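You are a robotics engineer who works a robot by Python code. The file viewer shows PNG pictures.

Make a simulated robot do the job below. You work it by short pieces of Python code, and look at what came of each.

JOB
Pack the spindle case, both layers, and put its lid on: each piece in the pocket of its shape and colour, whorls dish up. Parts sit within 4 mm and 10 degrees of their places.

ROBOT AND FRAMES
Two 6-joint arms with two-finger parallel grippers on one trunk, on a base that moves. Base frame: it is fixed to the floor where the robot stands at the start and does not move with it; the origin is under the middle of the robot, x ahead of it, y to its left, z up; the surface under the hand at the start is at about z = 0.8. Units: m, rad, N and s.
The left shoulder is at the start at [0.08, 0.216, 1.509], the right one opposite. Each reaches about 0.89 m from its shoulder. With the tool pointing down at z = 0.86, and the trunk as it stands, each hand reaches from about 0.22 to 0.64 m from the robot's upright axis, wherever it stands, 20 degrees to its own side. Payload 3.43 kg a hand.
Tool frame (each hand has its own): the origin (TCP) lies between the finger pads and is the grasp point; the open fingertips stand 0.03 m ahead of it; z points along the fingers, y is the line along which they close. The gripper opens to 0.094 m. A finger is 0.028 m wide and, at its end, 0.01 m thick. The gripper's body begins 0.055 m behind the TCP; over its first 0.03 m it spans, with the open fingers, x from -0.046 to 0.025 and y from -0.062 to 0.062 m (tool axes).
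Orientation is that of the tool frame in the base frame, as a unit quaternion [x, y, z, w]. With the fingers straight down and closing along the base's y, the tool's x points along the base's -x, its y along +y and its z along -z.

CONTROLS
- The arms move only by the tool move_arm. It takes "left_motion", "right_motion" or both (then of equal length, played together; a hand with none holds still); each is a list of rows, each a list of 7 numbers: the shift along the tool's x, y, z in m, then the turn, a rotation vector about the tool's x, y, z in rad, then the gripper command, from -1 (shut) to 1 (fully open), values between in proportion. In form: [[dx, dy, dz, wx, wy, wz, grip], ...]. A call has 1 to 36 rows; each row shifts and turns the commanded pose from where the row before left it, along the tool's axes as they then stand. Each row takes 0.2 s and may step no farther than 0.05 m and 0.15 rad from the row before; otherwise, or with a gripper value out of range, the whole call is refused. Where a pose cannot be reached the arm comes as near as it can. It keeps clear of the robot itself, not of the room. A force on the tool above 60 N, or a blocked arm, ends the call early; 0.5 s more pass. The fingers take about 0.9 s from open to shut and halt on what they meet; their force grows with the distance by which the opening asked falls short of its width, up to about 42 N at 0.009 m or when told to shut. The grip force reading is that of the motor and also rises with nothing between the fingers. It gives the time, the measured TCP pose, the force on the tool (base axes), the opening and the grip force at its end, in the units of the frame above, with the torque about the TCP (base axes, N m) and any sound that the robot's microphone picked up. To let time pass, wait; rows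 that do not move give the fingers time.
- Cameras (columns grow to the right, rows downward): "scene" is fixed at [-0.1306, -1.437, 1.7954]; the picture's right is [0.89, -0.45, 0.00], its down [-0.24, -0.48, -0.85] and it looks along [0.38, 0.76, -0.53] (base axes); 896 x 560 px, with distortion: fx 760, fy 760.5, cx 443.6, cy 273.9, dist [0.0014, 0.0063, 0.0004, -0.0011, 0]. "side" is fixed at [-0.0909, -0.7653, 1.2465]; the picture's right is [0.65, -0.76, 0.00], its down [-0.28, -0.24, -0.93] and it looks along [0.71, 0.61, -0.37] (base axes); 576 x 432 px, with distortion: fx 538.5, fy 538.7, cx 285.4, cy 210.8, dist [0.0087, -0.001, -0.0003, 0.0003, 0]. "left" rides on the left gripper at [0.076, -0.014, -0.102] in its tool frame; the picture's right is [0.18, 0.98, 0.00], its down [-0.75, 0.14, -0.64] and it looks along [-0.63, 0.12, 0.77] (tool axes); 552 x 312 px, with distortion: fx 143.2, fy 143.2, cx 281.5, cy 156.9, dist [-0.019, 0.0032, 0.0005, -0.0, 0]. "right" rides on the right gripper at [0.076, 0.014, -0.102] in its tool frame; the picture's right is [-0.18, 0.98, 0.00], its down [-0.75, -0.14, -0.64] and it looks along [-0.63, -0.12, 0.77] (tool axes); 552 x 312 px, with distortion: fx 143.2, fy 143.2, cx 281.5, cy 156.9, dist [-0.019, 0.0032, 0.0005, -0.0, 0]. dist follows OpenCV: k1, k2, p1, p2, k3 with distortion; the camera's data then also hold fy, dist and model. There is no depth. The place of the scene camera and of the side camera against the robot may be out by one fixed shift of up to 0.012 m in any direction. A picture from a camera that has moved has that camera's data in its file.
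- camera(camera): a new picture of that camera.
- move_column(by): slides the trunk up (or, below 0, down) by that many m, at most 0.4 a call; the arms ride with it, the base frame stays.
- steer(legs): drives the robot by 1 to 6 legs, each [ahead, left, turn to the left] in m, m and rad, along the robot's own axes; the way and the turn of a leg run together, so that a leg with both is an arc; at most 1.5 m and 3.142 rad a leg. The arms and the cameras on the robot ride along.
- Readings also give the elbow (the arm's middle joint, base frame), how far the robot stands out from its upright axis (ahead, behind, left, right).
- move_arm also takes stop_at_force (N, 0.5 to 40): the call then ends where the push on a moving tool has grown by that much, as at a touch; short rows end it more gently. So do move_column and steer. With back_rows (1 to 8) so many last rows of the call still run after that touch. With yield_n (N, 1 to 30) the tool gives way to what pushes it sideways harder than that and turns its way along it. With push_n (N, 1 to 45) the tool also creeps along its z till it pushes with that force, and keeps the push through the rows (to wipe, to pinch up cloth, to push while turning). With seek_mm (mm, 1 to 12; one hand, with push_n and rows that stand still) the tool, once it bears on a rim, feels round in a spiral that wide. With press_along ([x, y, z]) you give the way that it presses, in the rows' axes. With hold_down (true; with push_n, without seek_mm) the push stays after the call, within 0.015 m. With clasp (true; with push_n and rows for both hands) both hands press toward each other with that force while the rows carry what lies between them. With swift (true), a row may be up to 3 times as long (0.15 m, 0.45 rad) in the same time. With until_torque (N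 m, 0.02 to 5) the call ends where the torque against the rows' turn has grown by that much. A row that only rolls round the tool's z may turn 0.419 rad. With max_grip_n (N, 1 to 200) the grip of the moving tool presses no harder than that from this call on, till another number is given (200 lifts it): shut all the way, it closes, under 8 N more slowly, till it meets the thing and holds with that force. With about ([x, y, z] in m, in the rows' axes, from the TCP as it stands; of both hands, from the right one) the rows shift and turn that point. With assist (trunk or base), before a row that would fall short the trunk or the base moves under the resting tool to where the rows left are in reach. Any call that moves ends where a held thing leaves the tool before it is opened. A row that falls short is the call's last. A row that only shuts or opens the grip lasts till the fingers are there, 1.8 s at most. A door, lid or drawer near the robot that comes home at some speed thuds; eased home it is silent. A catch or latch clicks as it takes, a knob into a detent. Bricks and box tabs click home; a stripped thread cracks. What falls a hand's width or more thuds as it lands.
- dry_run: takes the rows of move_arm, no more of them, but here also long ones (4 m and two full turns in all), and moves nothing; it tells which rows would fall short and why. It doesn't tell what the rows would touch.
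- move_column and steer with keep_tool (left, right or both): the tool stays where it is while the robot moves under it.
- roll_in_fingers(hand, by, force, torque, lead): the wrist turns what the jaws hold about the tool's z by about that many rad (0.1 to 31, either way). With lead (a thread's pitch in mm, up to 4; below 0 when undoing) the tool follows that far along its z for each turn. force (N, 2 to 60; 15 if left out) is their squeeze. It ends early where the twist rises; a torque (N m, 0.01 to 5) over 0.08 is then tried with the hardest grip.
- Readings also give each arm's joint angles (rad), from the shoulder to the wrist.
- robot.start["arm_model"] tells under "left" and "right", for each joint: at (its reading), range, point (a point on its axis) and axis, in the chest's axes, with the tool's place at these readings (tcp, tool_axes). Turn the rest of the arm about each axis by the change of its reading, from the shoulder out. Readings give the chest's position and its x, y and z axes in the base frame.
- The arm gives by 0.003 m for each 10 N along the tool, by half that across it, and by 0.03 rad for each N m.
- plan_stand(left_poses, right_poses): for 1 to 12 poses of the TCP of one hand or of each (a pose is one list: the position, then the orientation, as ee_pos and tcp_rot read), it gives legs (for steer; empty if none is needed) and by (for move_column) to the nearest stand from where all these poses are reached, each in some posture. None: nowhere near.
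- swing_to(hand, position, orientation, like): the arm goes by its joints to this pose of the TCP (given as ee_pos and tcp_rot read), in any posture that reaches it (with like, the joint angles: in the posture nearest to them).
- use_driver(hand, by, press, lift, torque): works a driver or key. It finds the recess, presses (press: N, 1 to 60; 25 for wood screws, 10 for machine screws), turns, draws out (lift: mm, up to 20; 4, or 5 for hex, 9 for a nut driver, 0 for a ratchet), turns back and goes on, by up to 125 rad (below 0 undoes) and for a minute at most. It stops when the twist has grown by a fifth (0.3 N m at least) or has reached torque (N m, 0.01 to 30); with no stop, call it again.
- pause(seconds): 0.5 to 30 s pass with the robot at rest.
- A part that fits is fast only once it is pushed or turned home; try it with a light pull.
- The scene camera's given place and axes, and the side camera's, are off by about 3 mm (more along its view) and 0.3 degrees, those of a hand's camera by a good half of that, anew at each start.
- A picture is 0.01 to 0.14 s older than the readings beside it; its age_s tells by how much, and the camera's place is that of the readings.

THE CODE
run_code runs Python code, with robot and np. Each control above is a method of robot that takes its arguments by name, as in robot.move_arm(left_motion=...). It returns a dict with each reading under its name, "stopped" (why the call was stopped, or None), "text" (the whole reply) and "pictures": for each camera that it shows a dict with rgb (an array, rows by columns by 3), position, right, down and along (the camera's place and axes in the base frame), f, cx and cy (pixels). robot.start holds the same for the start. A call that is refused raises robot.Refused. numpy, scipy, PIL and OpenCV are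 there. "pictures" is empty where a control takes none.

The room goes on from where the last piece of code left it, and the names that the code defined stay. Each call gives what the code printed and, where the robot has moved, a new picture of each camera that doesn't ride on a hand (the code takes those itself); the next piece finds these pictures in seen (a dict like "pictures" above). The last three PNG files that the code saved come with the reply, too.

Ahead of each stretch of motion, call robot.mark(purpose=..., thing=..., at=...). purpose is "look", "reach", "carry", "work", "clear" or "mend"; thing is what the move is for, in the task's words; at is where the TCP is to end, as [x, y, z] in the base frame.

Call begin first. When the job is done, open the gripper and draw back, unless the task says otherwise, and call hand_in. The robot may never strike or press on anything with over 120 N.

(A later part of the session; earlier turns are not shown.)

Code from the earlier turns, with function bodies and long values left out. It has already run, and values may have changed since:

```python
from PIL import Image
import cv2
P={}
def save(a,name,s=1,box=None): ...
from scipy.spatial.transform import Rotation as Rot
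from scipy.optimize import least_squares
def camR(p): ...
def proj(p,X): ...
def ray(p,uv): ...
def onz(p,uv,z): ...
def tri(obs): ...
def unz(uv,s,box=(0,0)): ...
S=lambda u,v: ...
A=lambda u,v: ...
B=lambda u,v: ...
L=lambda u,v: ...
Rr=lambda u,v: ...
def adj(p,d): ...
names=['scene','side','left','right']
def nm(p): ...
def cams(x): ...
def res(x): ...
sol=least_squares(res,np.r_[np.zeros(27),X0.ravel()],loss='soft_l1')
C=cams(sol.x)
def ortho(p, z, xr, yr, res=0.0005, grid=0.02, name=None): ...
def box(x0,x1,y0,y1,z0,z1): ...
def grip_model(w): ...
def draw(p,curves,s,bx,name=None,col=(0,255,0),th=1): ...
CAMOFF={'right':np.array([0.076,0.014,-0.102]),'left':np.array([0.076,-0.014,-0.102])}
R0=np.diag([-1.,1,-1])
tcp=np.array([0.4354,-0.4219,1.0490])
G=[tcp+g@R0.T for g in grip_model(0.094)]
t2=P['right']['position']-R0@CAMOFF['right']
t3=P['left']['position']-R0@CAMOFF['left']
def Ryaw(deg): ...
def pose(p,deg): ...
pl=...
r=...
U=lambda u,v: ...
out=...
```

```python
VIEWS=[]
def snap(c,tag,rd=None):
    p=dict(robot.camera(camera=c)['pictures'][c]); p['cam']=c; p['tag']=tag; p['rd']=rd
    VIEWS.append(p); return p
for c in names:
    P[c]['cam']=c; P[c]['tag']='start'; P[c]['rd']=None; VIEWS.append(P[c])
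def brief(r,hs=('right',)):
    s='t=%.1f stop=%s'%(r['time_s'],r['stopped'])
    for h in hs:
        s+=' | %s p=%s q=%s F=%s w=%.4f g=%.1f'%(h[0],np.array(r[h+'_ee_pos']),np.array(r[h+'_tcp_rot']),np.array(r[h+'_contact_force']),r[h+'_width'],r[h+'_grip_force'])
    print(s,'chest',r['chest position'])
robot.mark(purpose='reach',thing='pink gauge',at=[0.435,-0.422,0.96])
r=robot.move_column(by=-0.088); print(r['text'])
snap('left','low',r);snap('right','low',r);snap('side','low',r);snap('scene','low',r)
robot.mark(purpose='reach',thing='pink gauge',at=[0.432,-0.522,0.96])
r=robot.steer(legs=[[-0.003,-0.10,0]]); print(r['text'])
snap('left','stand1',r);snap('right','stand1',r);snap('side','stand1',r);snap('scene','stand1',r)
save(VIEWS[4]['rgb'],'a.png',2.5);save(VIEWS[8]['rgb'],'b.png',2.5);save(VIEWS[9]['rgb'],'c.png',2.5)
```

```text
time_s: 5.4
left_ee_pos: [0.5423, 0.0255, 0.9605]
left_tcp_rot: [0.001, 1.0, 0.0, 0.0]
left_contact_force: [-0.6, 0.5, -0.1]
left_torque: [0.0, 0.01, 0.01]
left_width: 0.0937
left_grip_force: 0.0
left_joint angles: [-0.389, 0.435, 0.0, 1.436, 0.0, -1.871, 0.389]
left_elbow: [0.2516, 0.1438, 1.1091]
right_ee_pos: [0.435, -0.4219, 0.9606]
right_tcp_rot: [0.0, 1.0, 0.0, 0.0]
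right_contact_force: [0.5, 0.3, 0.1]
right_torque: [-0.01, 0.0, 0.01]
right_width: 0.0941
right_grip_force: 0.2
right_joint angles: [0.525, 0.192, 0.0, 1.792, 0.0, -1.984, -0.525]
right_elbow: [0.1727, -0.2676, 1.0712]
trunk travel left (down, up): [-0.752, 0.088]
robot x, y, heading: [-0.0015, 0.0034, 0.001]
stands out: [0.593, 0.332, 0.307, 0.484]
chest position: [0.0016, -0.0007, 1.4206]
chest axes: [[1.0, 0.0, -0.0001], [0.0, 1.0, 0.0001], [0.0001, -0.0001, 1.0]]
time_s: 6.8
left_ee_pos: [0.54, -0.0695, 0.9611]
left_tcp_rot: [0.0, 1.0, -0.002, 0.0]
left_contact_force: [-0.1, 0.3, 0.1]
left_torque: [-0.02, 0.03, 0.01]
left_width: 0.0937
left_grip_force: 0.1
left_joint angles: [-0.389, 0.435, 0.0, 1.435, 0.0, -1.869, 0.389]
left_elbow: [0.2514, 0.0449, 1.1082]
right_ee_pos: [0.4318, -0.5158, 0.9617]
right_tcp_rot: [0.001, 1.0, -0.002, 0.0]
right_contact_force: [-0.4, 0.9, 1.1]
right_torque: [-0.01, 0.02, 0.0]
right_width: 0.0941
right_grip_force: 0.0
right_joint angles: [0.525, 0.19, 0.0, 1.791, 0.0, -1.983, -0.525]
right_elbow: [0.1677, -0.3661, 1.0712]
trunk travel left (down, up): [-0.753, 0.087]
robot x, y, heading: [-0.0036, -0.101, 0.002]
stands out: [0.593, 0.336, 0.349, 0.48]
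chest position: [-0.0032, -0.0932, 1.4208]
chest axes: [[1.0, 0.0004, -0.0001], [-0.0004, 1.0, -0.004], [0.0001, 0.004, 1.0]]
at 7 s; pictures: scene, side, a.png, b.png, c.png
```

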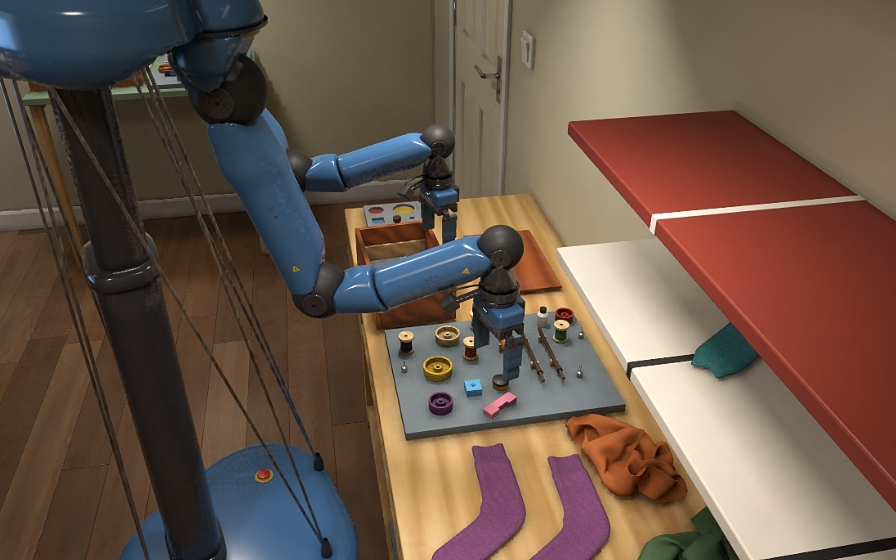

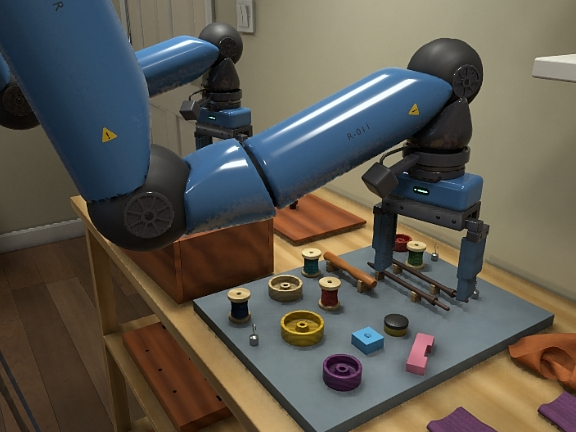

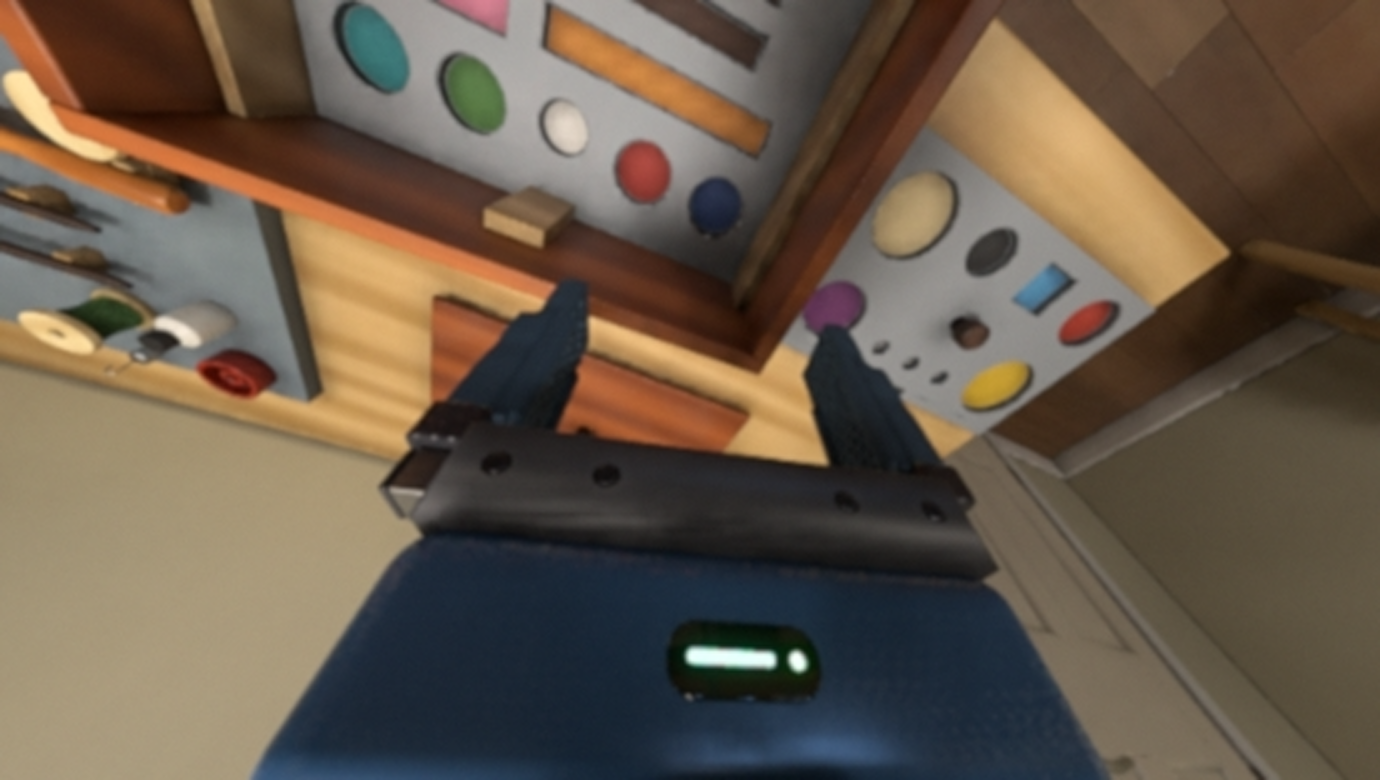

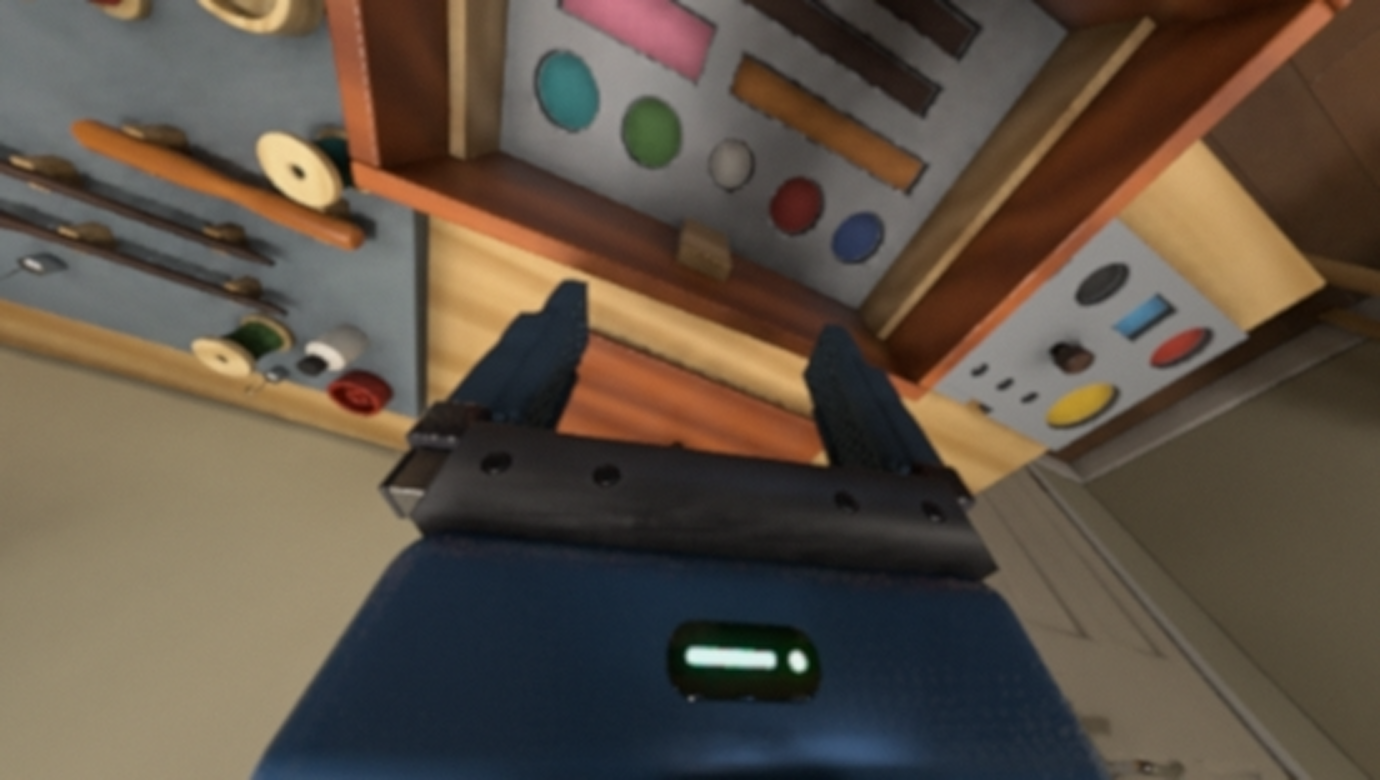

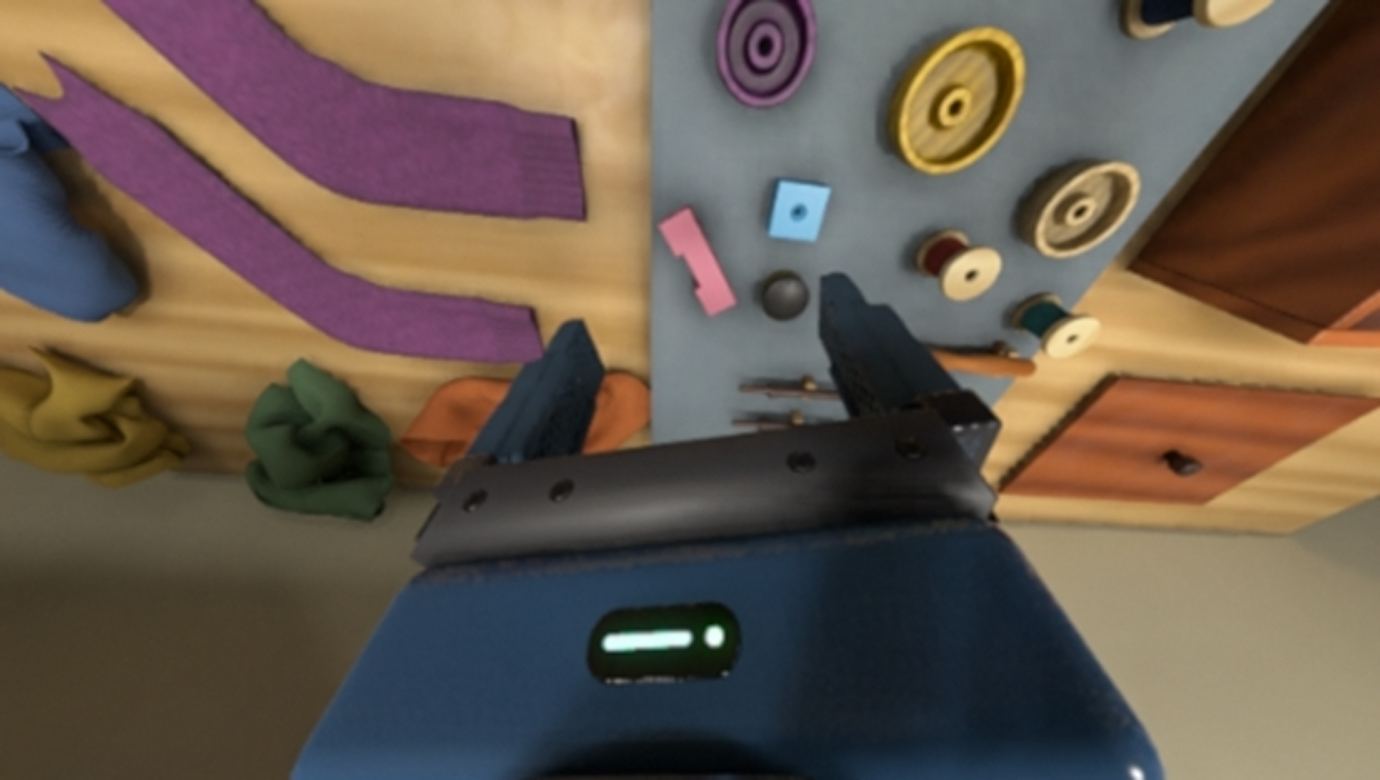

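```python
from scipy.special import ndtr
for c in ('left','right'): snap(c,'stand1b')
for i,v in enumerate(VIEWS): print(i,v['cam'],v['tag'],v['position'],v['along'])
MOUNT={}
for h,i in (('left',4),('right',5)):
    v=VIEWS[i]; rd=v['rd']; Rt=Rot.from_quat(rd[h+'_tcp_rot']).as_matrix()
    print(h,Rt.T@(v['position']-rd[h+'_ee_pos']),'\n',camR(v)@Rt, rd[h+'_tcp_rot'])
def circ(c,r,z,n=40):
    a=np.linspace(0,2*np.pi,n+1); return np.stack([c[0]+r*np.cos(a),c[1]+r*np.sin(a),np.full(n+1,z)],1)
def rectc(c,Ln,W,ang,z):
    a=np.radians(ang); e1=np.array([np.cos(a),np.sin(a)]); e2=np.array([-e1[1],e1[0]])
    return np.array([[*(np.array(c[:2])+s*Ln/2*e1+t*W/2*e2),z] for s,t in((1,1),(-1,1),(-1,-1),(1,-1))])
def dens(V,n=6):
    V=np.vstack([V,V[:1]]); return np.vstack([np.linspace(V[i],V[i+1],n,endpoint=False) for i in range(len(V)-1)]+[V[:1]])
def sdist(uv,px):
    idx=cv2.convexHull(uv.astype(np.float32),returnPoints=False).ravel(); H=uv[idx]
    d=np.roll(H,-1,0)-H; l=np.linalg.norm(d,axis=1); ok=l>1e-4; H=H[ok]; d=d[ok]/l[ok,None]
    n=np.stack([-d[:,1],d[:,0]],1)
    if ((H.mean(0)-H)*n).sum()<0: n=-n
    return (px@n.T-(H*n).sum(1)).min(1)
def photofit(p,fn,x0,free,scale,Ks,band=3.0,sig=None,mask=None,gam=1.0,its=2,prior=None,useband=None):
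    """fn(x)-> nested list of 3D point sets; colours of the regions are solved linearly"""
    x=np.array(x0,float); free=list(free); scale=np.array(scale,float)[free]
    img=(p['rgb'].astype(float)/255)**gam; Hh,Ww=img.shape[:2]
    sg=sig or SIG.get(p['cam'],0.9)
    for it in range(its):
        uvs=[proj(p,q) for q in fn(x)]; lo=np.floor(uvs[0].min(0)-band-1).astype(int); hi=np.ceil(uvs[0].max(0)+band+1).astype(int)
        lo=np.maximum(lo,1); hi=np.minimum(hi,[Ww-2,Hh-2])
        if (hi<=lo).any(): return None
        uu,vv=np.meshgrid(np.arange(lo[0],hi[0]+1),np.arange(lo[1],hi[1]+1)); px=np.stack([uu.ravel(),vv.ravel()],1)
        s=np.minimum.accumulate(np.array([sdist(u,px) for u in uvs]),0)
        sel=(np.abs(s[useband] if useband else s)<band).any(0); n0=sel.sum()
        if mask is not None: sel&=~mask[px[:,1],px[:,0]]
        px=px[sel]
        if len(px)<12: return None
        Y=img[px[:,1],px[:,0]]; c0=uvs[0].mean(0)
        ev,evec=np.linalg.eigh(np.cov((uvs[0]-c0).T)); q=(px-c0)@evec/np.sqrt(ev)
        ang=np.arctan2(q[:,1],q[:,0])/(2*np.pi)
        Bs=[]
        for K in Ks:
            b=[np.ones(len(px))]
            if K==3: b+=[q[:,0],q[:,1]]
            elif K>3: b+=[np.maximum(0,1-np.abs((ang*K-k+K/2)%K-K/2)) for k in range(K)]
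            Bs.append(np.stack(b,1))
        reg=np.concatenate([[1e-4]+[0.3]*(b.shape[1]-1) for b in Bs])
        xs=x.copy()
        def f(d):
            xx=xs.copy(); xx[free]+=d[:len(free)]*scale; g=sg*np.exp(d[-1]) if sig==0 else sg
            s=np.minimum.accumulate(np.array([sdist(proj(p,q_),px) for q_ in fn(xx)]),0)
            a=np.vstack([np.ones(len(px)),ndtr(s/g),np.zeros(len(px))]); w=a[:-1]-a[1:]
            M=np.hstack([w[i][:,None]*Bs[i] for i in range(len(Bs))])
            co=np.linalg.solve(M.T@M+np.diag(reg),M.T@Y)
            return np.r_[(M@co-Y).ravel()/0.02,(np.sqrt(reg)[:,None]*co).ravel()/0.02,d*0.3]
        so=least_squares(f,np.zeros(len(free)+(sig==0)),loss='soft_l1',diff_step=None,max_nfev=25,jac=lambda d:np.stack([(f(d+0.02*e)-f(d-0.02*e))/0.04 for e in np.eye(len(d))],1))
        x=xs.copy(); x[free]+=so.x[:len(free)]*scale
    rms=np.sqrt(np.mean(so.fun[:Y.size]**2))*0.02
    return dict(x=x,rms=rms,frac=len(px)/max(n0,1),n=len(px),sig=sg*np.exp(so.x[-1]) if sig==0 else sg,J=so.jac)
SIG={'left':0.9,'right':0.9,'side':0.7,'scene':0.7}
# pocket: x,y,z,r,depth   /  x,y,z,L,W,ang,depth
fcirc=lambda x:[circ(x,x[3],x[2]),circ(x,x[3],x[2]-x[4])]
frect=lambda x:[dens(rectc(x,x[3],x[4],x[5],x[2])),dens(rectc(x,x[3],x[4],x[5],x[2]-x[6]))]
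PK={'blue':[.5412,.0276,.82,.0168,.006],'red':[.532,-.0188,.82,.0168,.006],'white':[.520,-.0644,.82,.013,.006],'green':[.516,-.111,.82,.0168,.006],'teal':[.507,-.157,.82,.0168,.006],
'orange':[.491,-.0136,.82,.1226,.018,80,.006],'pink':[.471,-.124,.82,.072,.023,80,.006],'shA':[.4529,-.0533,.82,.174,.0135,80,.006],'shB':[.4278,-.0489,.82,.174,.0135,80,.006]}
for i in (2,4,12):
  for k in ('red','green','white'):
    for gam in (1,2.2):
        o=photofit(VIEWS[i],fcirc,PK[k],[0,1,3,4],[.001]*5,[3,1,3],sig=0,gam=gam); print(i,k,gam,o['x'],round(o['rms'],4),round(o['sig'],2))
```

```text
0 scene start [-0.1306 -1.437   1.7954] [ 0.381   0.7562 -0.532 ]
1 side start [-0.0909 -0.7653  1.2465] [ 0.7054  0.6065 -0.3667]
2 left start [0.4661 0.0106 1.1513] [ 0.6296  0.1169 -0.7681]
3 right start [ 0.3587 -0.4081  1.1501] [ 0.6302 -0.1176 -0.7675]
4 left low [0.4666 0.0115 1.0648] [ 0.6319  0.1176 -0.766 ]
5 right low [ 0.3594 -0.4071  1.0623] [ 0.632  -0.1183 -0.7659]
6 side low [-0.0909 -0.7653  1.2465] [ 0.7054  0.6065 -0.3667]
7 scene low [-0.1306 -1.437   1.7954] [ 0.381   0.7562 -0.532 ]
8 left stand1 [ 0.4629 -0.0833  1.0642] [ 0.6299  0.1163 -0.7679]
9 right stand1 [ 0.3563 -0.5004  1.0639] [ 0.6316 -0.1209 -0.7658]
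10 side stand1 [-0.0909 -0.7653  1.2465] [ 0.7054  0.6065 -0.3667]
11 scene stand1 [-0.1306 -1.437   1.7954] [ 0.381   0.7562 -0.532 ]
12 left stand1b [ 0.4629 -0.0833  1.0642] [ 0.6299  0.1163 -0.7679]
13 right stand1b [ 0.3563 -0.5004  1.0639] [ 0.6316 -0.1209 -0.7658]
left [ 0.0757 -0.0142 -0.1043] 
 [[ 0.1848  0.9828 -0.0001]
 [-0.7529  0.1415 -0.6428]
 [-0.6317  0.1189  0.7661]] [0.001, 1.0, 0.0, 0.0]
right [ 0.0756  0.0148 -0.1017] 
 [[-0.1838  0.983   0.0001]
 [-0.7529 -0.1407 -0.6429]
 [-0.632  -0.1183  0.7659]] [0.0, 1.0, 0.0, 0.0]
2 red 1 [ 0.5328 -0.0198  0.82    0.0165  0.0221] 0.0216 0.92
2 red 2.2 [ 0.5329 -0.0198  0.82    0.0171  0.0262] 0.0171 0.83
2 green 1 [ 0.516  -0.1123  0.82    0.0167  0.0075] 0.0152 0.87
2 green 2.2 [ 0.516  -0.1124  0.82    0.0171  0.0083] 0.0154 0.84
2 white 1 [ 0.521  -0.0662  0.82    0.0126  0.0134] 0.018 0.74
2 white 2.2 [ 0.5212 -0.0665  0.82    0.0126  0.0155] 0.0225 0.76
4 red 1 [ 0.5082 -0.0184  0.82    0.0166  0.0106] 0.019 0.89
4 red 2.2 [ 0.4944 -0.0232  0.82    0.0247 -0.1635] 0.0292 2.52
4 green 1 [ 0.5097 -0.1203  0.82    0.0272  0.076 ] 0.0808 15.16
4 green 2.2 [ 0.4968 -0.1113  0.82    0.0276  0.0606] 0.0727 8.45
4 white 1 [ 0.4757 -0.0637  0.82    0.0344  0.009 ] 0.1009 66.41
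4 white 2.2 [ 0.51   -0.0824  0.82    0.0158 -0.0131] 0.0592 0.57
12 red 1 [ 0.5822 -0.0469  0.82    0.0639 -0.0046] 0.0282 6.21
12 red 2.2 [ 0.5044 -0.0178  0.82    0.0173  0.0123] 0.0087 0.88
12 green 1 [ 0.5443 -0.1197  0.82    0.0229  0.1324] 0.0087 1.2
12 green 2.2 [ 0.529  -0.1473  0.82    0.0275  0.1277] 0.0283 12.17
12 white 1 [ 0.5202 -0.0827  0.82    0.0161  0.005 ] 0.014 5.55
12 white 2.2 [ 0.5128 -0.0817  0.82    0.0157  0.0037] 0.0067 1.78
at 7 s; pictures: none, as the robot has not moved
```

```python
def pkfn(x): return fcirc(x) if len(x)==5 else frect(x)
cur=[pkfn(v)[0] for v in PK.values()]
draw(VIEWS[4],cur,5,(100,0,380,150),'a.png');draw(VIEWS[12],cur,5,(170,0,450,150),'b.png');draw(VIEWS[2],cur,5,(130,0,370,150),'c.png');
```

```text
at 7 s; pictures: a.png, b.png, c.png
```

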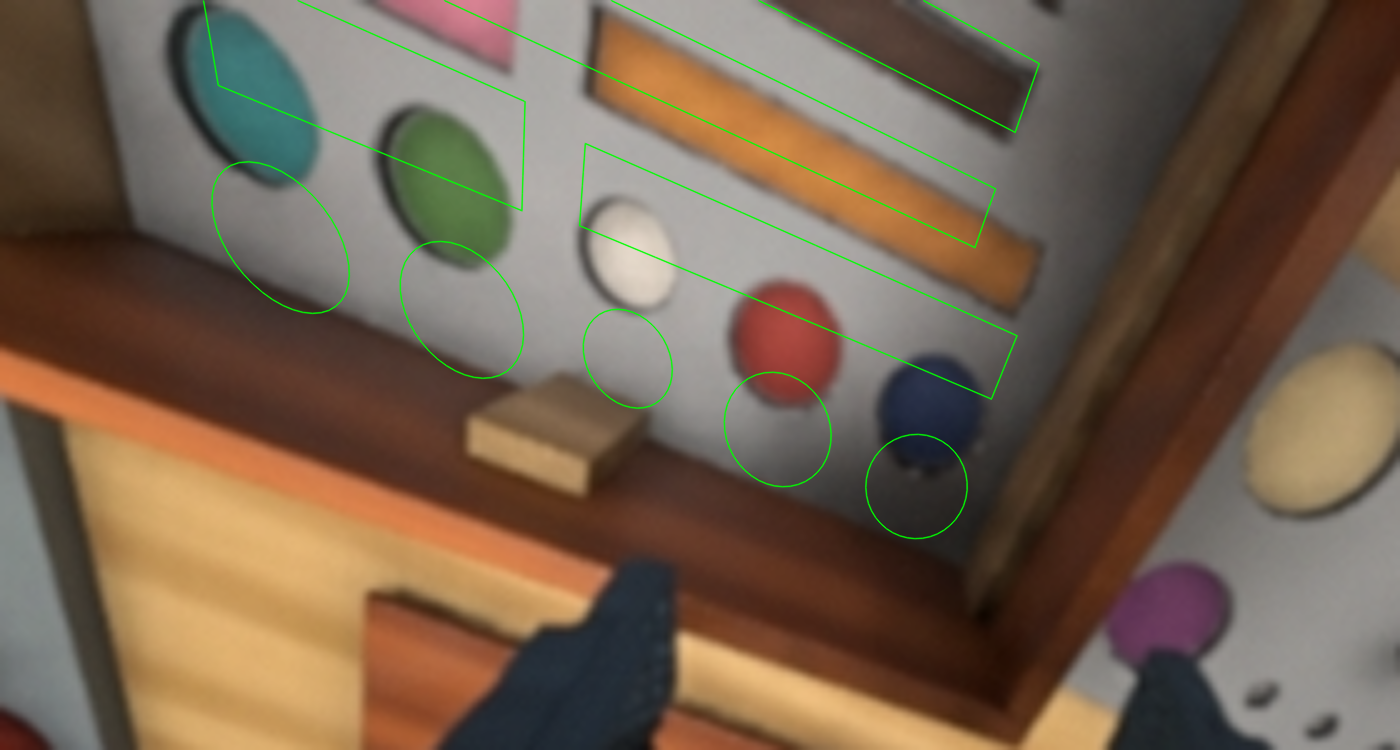

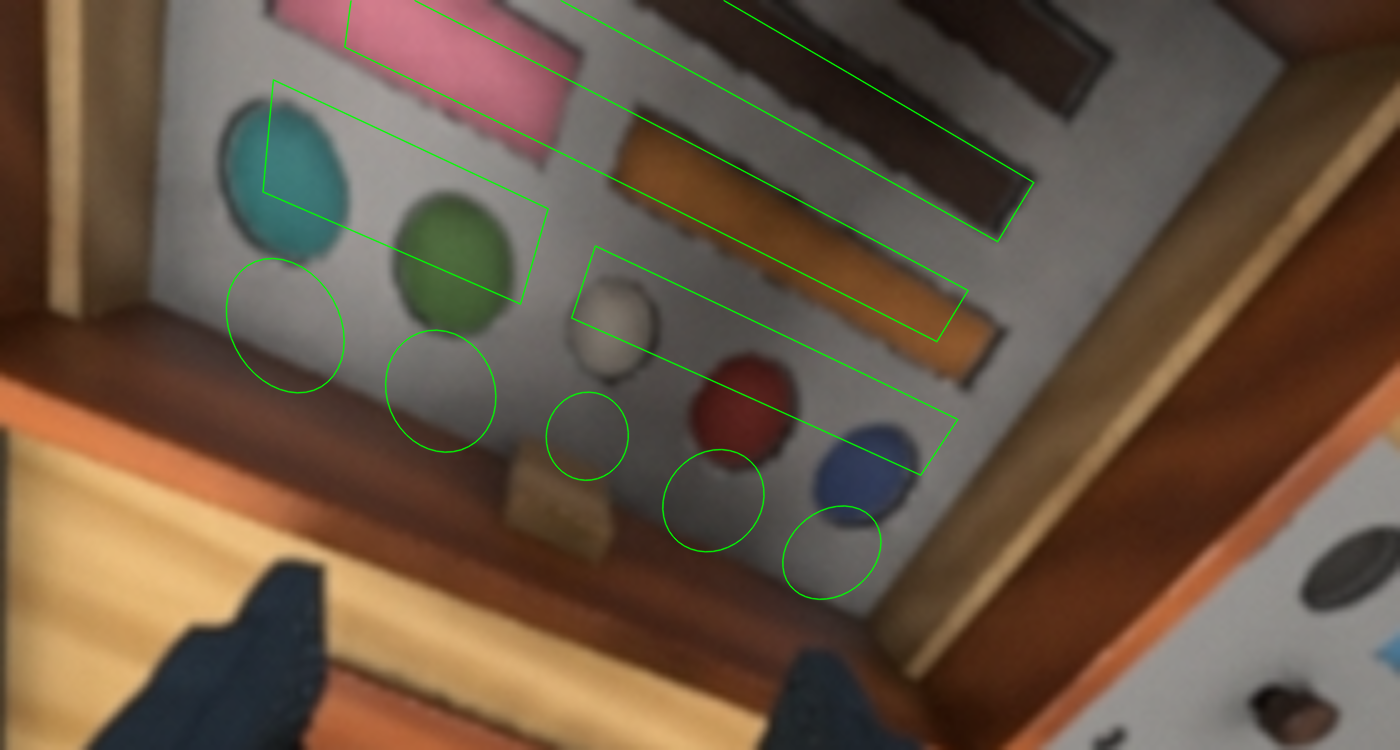

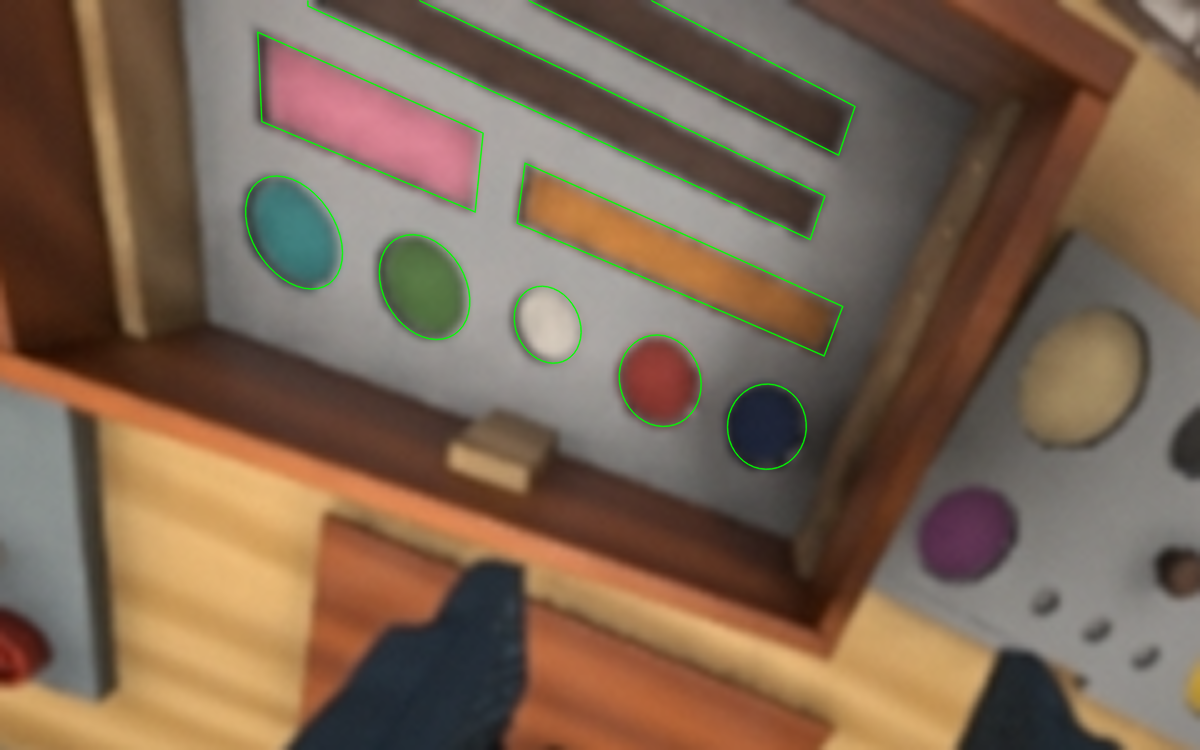

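```python
snap('scene','now');snap('side','now')
cr=lambda a,b,s:cv2.resize(a[b[1]:b[3],b[0]:b[2]],None,fx=s,fy=s,interpolation=cv2.INTER_CUBIC)
b=(330,170,650,450)
save(np.vstack([np.hstack([cr(VIEWS[0]['rgb'],b,2.5),cr(VIEWS[7]['rgb'],b,2.5)]),np.hstack([cr(VIEWS[11]['rgb'],b,2.5),cr(VIEWS[14]['rgb'],b,2.5)])]),'a.png')
b=(50,80,480,400)
save(np.vstack([np.hstack([cr(VIEWS[1]['rgb'],b,2),cr(VIEWS[6]['rgb'],b,2)]),np.hstack([cr(VIEWS[10]['rgb'],b,2),cr(VIEWS[15]['rgb'],b,2)])]),'b.png')
save(np.vstack([ortho(VIEWS[i],0.815,(0.36,0.74),(-0.24,0.42),0.0007) for i in (2,4,12)]),'c.png')
```

```text
at 7 s; pictures: a.png, b.png, c.png
```

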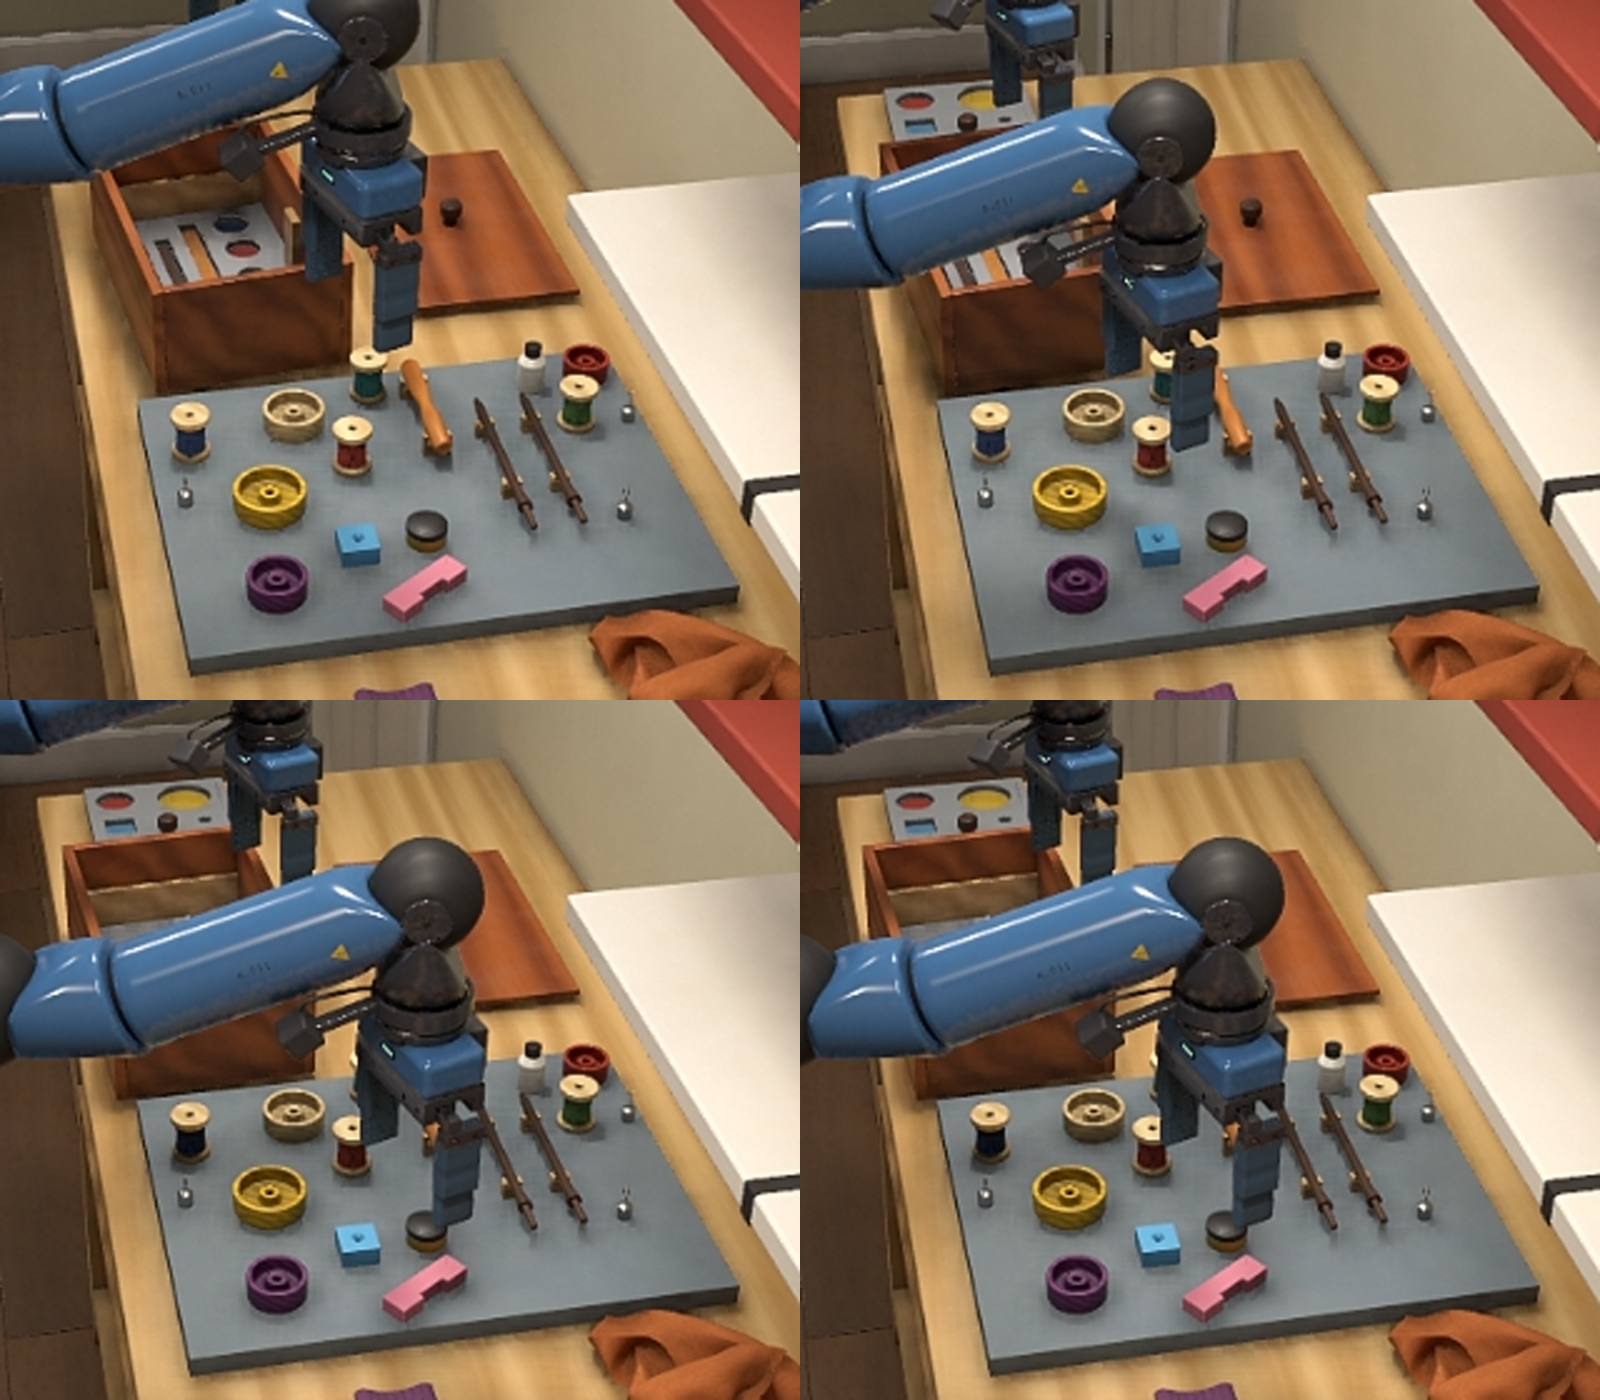

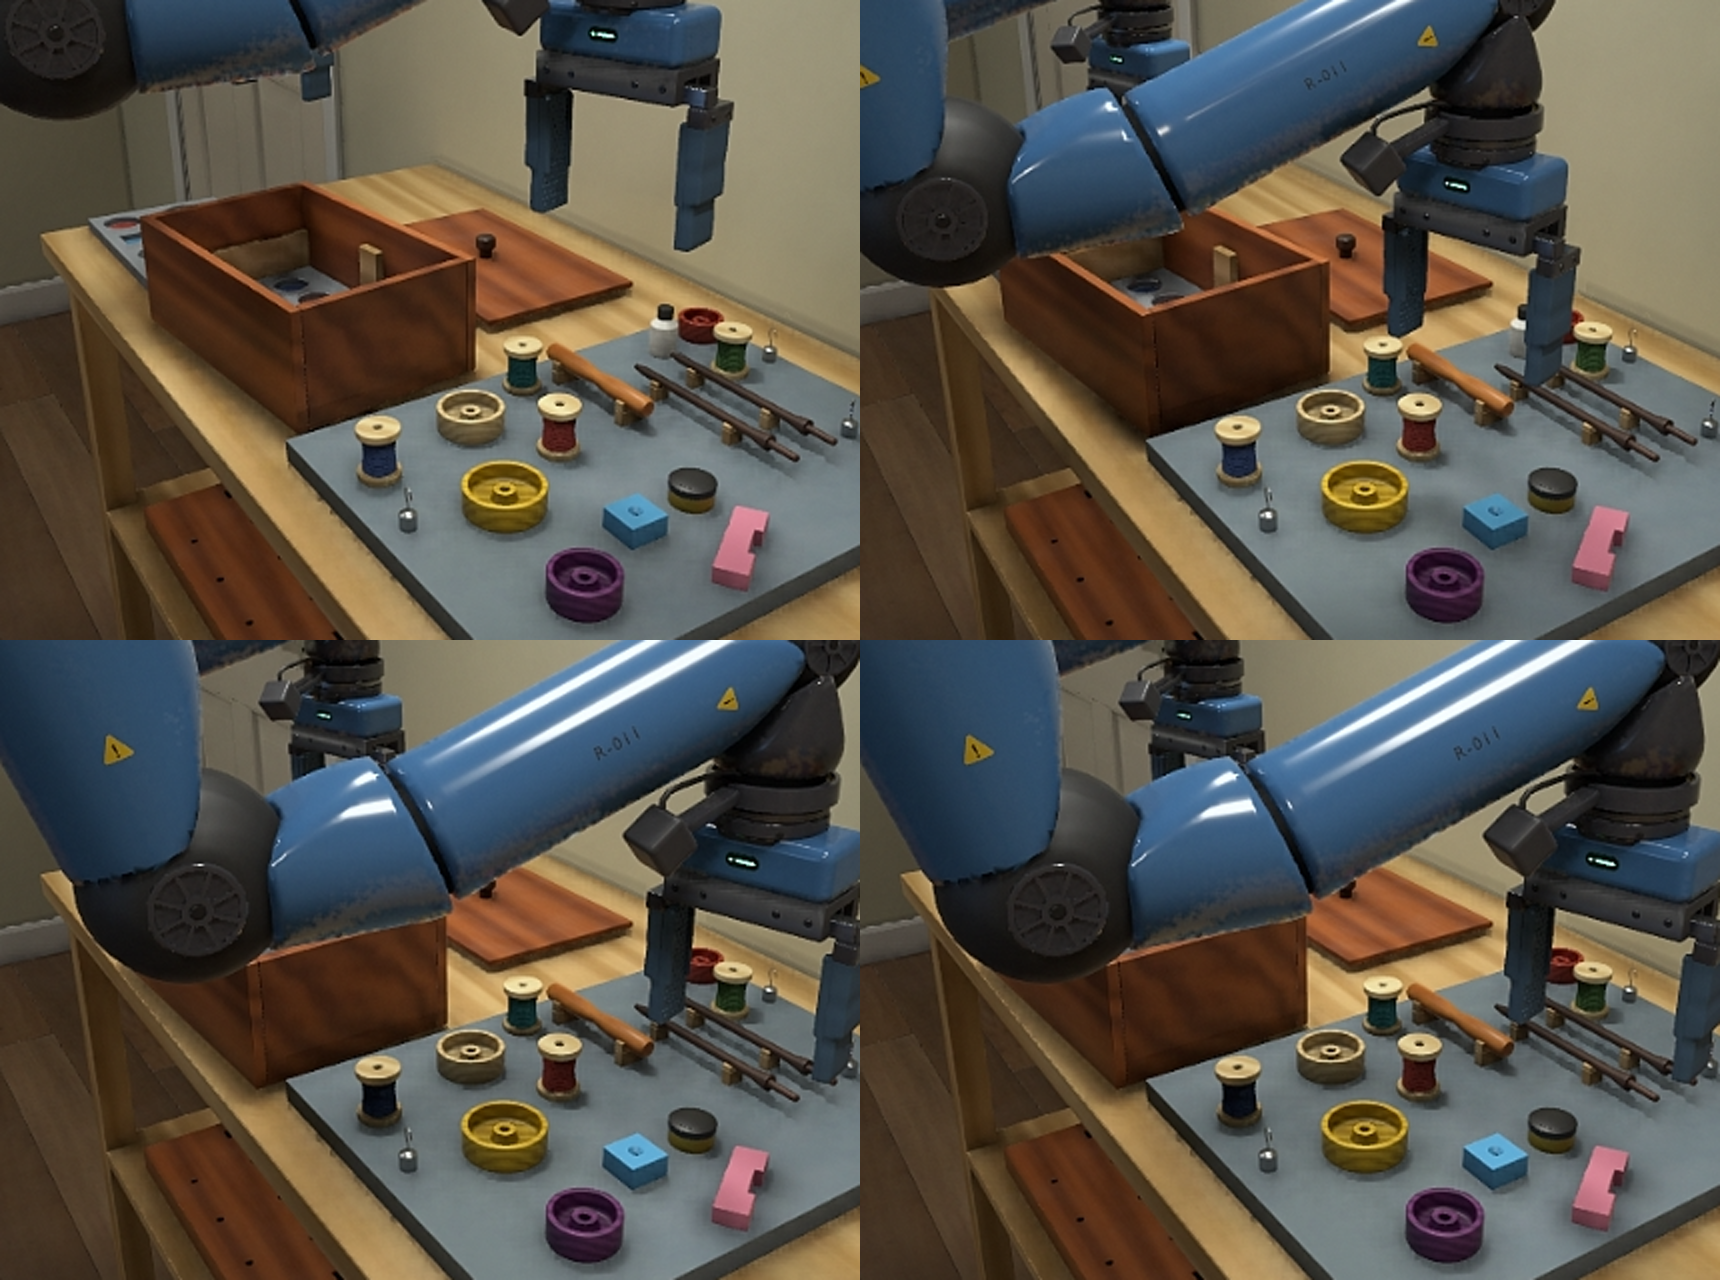

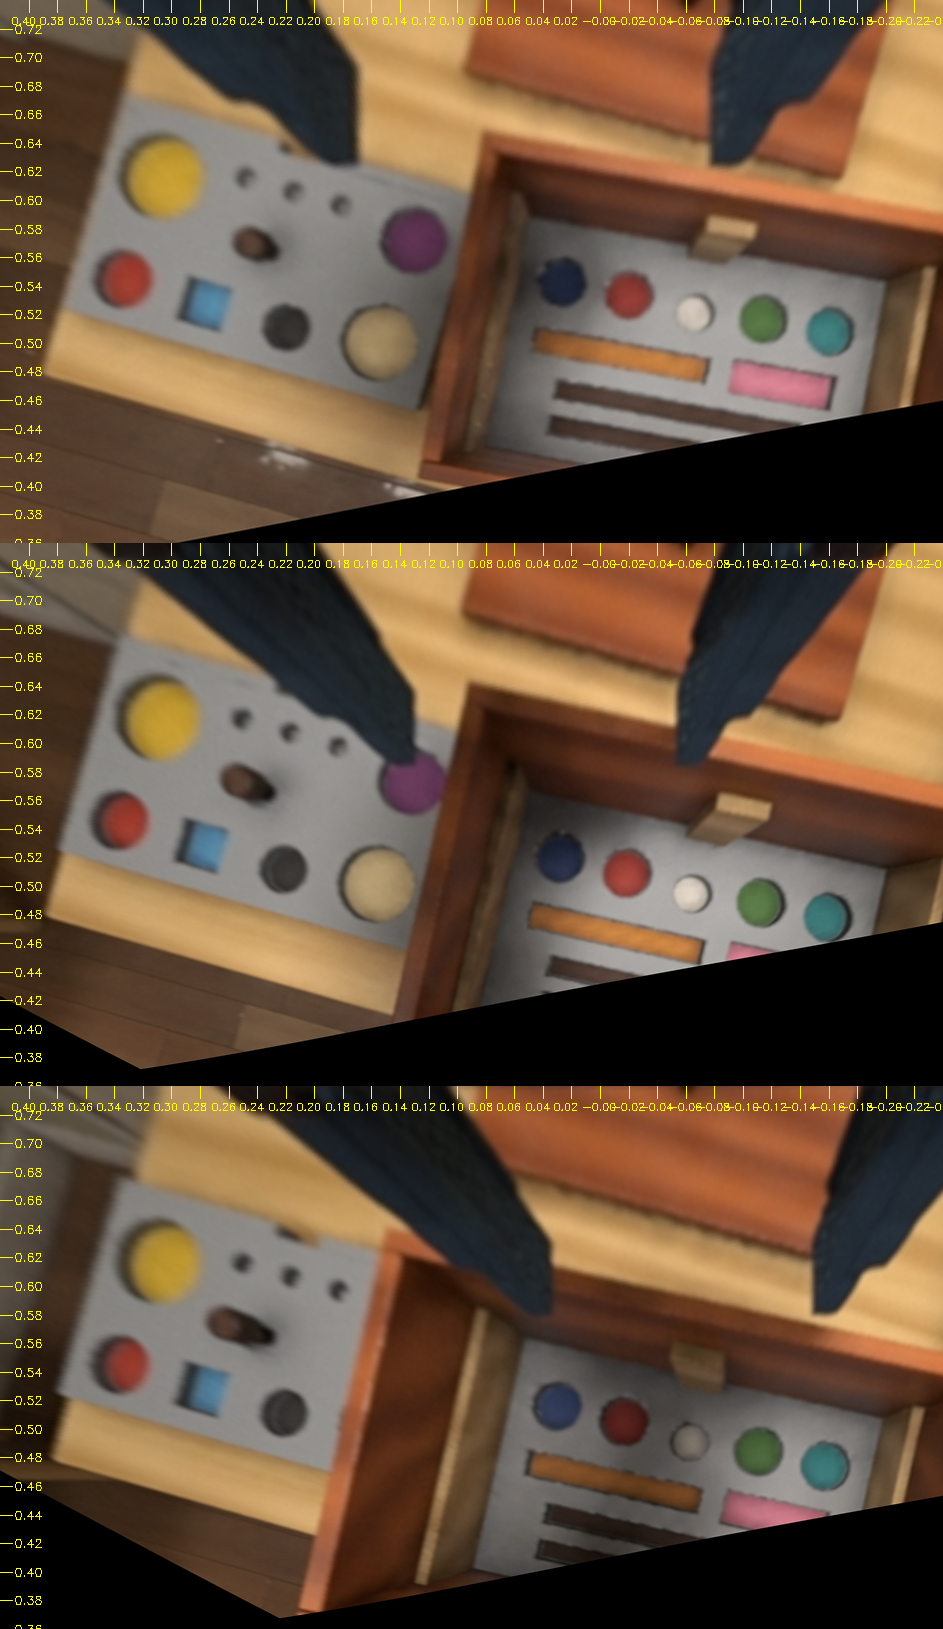

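```python
def mountR(s):
    a=np.arctan2(0.0142,0.0757)*s; t=np.radians(40)
    al=np.array([-np.sin(t)*np.cos(a),-np.sin(t)*np.sin(a),np.cos(t)]); ri=np.array([-np.sin(a),np.cos(a),0]); return np.array([ri,np.cross(al,ri),al])
MOUNT={'right':(np.array([0.0757,0.0142,-0.102]),mountR(1)),'left':(np.array([0.0757,-0.0142,-0.102]),mountR(-1))}
print(MOUNT['right'][1])
def tcp_of(v):
    o,M=MOUNT[v['cam']]; Rt=camR(v).T@M; return v['position']-Rt@o,Rt
def fuse(v,rd,cmd=None):
    h=v['cam']; p1,R1=tcp_of(v); ps=[p1,np.array(rd[h+'_ee_pos'])]; w=[1,1.5]
    R2=Rot.from_quat(rd[h+'_tcp_rot'])
    if cmd is not None: ps.append(cmd); w.append(1.5)
    v['T']=(np.average(ps,0,w),Rot.concatenate([Rot.from_matrix(R1),R2]).mean([1,4]).as_matrix()); v['w']=rd[h+'_width']
for i,rd in ((2,robot.start),(3,robot.start),(4,VIEWS[4]['rd']),(5,VIEWS[4]['rd']),(12,VIEWS[8]['rd']),(13,VIEWS[8]['rd'])): fuse(VIEWS[i],rd)
PAR={'he_left':np.zeros(6),'he_right':np.zeros(6),'scene':np.zeros(6),'side':np.zeros(6),'shift':np.zeros(3)}
PAR['scene']=sol.x[0:6].copy();PAR['side']=sol.x[6:12].copy();PAR['shift']=sol.x[24:27]+[0,0,0.002]
def vidx(v): return next(i for i,q in enumerate(VIEWS) if q is v)
def tcp_fit(i,par=None):
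    par=par or PAR; v=VIEWS[i]; d=par.get('v%d'%i,np.zeros(6))
    return v['T'][0]+d[:3],Rot.from_rotvec(d[3:]).as_matrix()@v['T'][1]
def cam_at(h,p,Rt,base,par=None):
    par=par or PAR; o,M=MOUNT[h]; he=par['he_'+h]; q=dict(base)
    q['position']=p+Rt@(o+he[:3]); q['right'],q['down'],q['along']=M@Rot.from_rotvec(he[3:]).as_matrix().T@Rt.T; return q
def cam(i,par=None):
    par=par or PAR; v=VIEWS[i]; c=v['cam']
    if c in('scene','side'):
        d=par[c].copy(); d[:3]+=par['shift']; return adj(v,d)
    return cam_at(c,*tcp_fit(i,par),v,par)
def fillhull(m,p,X,val=1):
    X=np.asarray(X); ok=((X-p['position'])@p['along'])>0.01
    c=(X-p['position'])@camR(p).T; X=X[ok&(np.hypot(c[:,0],c[:,1])<4*c[:,2])]
    if len(X)<3: return
    uv=proj(p,X); cv2.fillConvexPoly(m,np.round(cv2.convexHull(uv.astype(np.float32))).astype(np.int32),val)
def gripmask(i,dil=4):
    p=cam(i); m=np.zeros(p['rgb'].shape[:2],np.uint8)
    if p['cam'] in('left','right'):
        t,Rt=tcp_fit(i); h=p['w']/2
        bs=[box(-.025,.025,-.05,.05,-.09,-.055)]
        for s in(1,-1): bs+=[box(-.014,.014,s*h,s*(h+.01),0,.03),box(-.015,.015,s*h,s*(h+.016),-.055,0.002)]
        for b in bs: fillhull(m,p,t+np.vstack(b)@Rt.T)
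        m=cv2.dilate(m,np.ones((2*dil+1,2*dil+1),np.uint8))
    return m>0
def F2W(f,uv,z=None):   # frame f=(x,y,deg,z) to base
    a=np.radians(f[2]); uv=np.atleast_2d(np.asarray(uv,float)); Rm=np.array([[np.cos(a),-np.sin(a)],[np.sin(a),np.cos(a)]])
    return np.squeeze(np.c_[uv[:,:2]@Rm.T+f[:2],np.full(len(uv),f[3] if z is None else z)])
def W2F(f,X):
    a=np.radians(f[2]); Rm=np.array([[np.cos(a),-np.sin(a)],[np.sin(a),np.cos(a)]]); return (np.asarray(X)[...,:2]-f[:2])@Rm
f0=np.array([0.4836,-0.0586,-10,0.818])
for k,v in PK.items(): print(k,W2F(f0,v))
# rough new poses from the picture centres of the blue and teal pockets
for i,b,(u1,u2) in ((4,(100,0),((930,412),(243,94))),(12,(170,0),((866,476),(283,181))),(2,(130,0),((767,426),(293,232)))):
    a=onz(cam(i),unz(u1,5,b),0.818); c=onz(cam(i),unz(u2,5,b),0.818); d=a-c; ang=np.degrees(np.arctan2(d[1],d[0]))-90
    ctr=F2W(np.array([*(a+c)[:2]/2,ang,0.818]),[-0.0415,0]); print(i,ctr,ang,np.linalg.norm(d))
```

```text
[[-0.1844  0.9829  0.    ]
 [-0.7529 -0.1412 -0.6428]
 [-0.6318 -0.1185  0.766 ]]
blue [0.0418 0.0949]
red [0.0408 0.0476]
white [0.0369 0.0006]
green [ 0.041 -0.046]
teal [ 0.0401 -0.0928]
orange [-0.0005  0.0456]
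pink [-0.0011 -0.0666]
shA [-0.0312 -0.0001]
shB [-0.0566 -0.0001]
4 [ 0.4568 -0.0554  0.818 ] -12.59573630905274 0.18841950165418792
12 [ 0.4546 -0.055   0.818 ] -12.68540293004827 0.18952506434992047
2 [ 0.4841 -0.0568  0.818 ] -10.45542232939016 0.18903992759126978
at 7 s; pictures: none, as the robot has not moved
```

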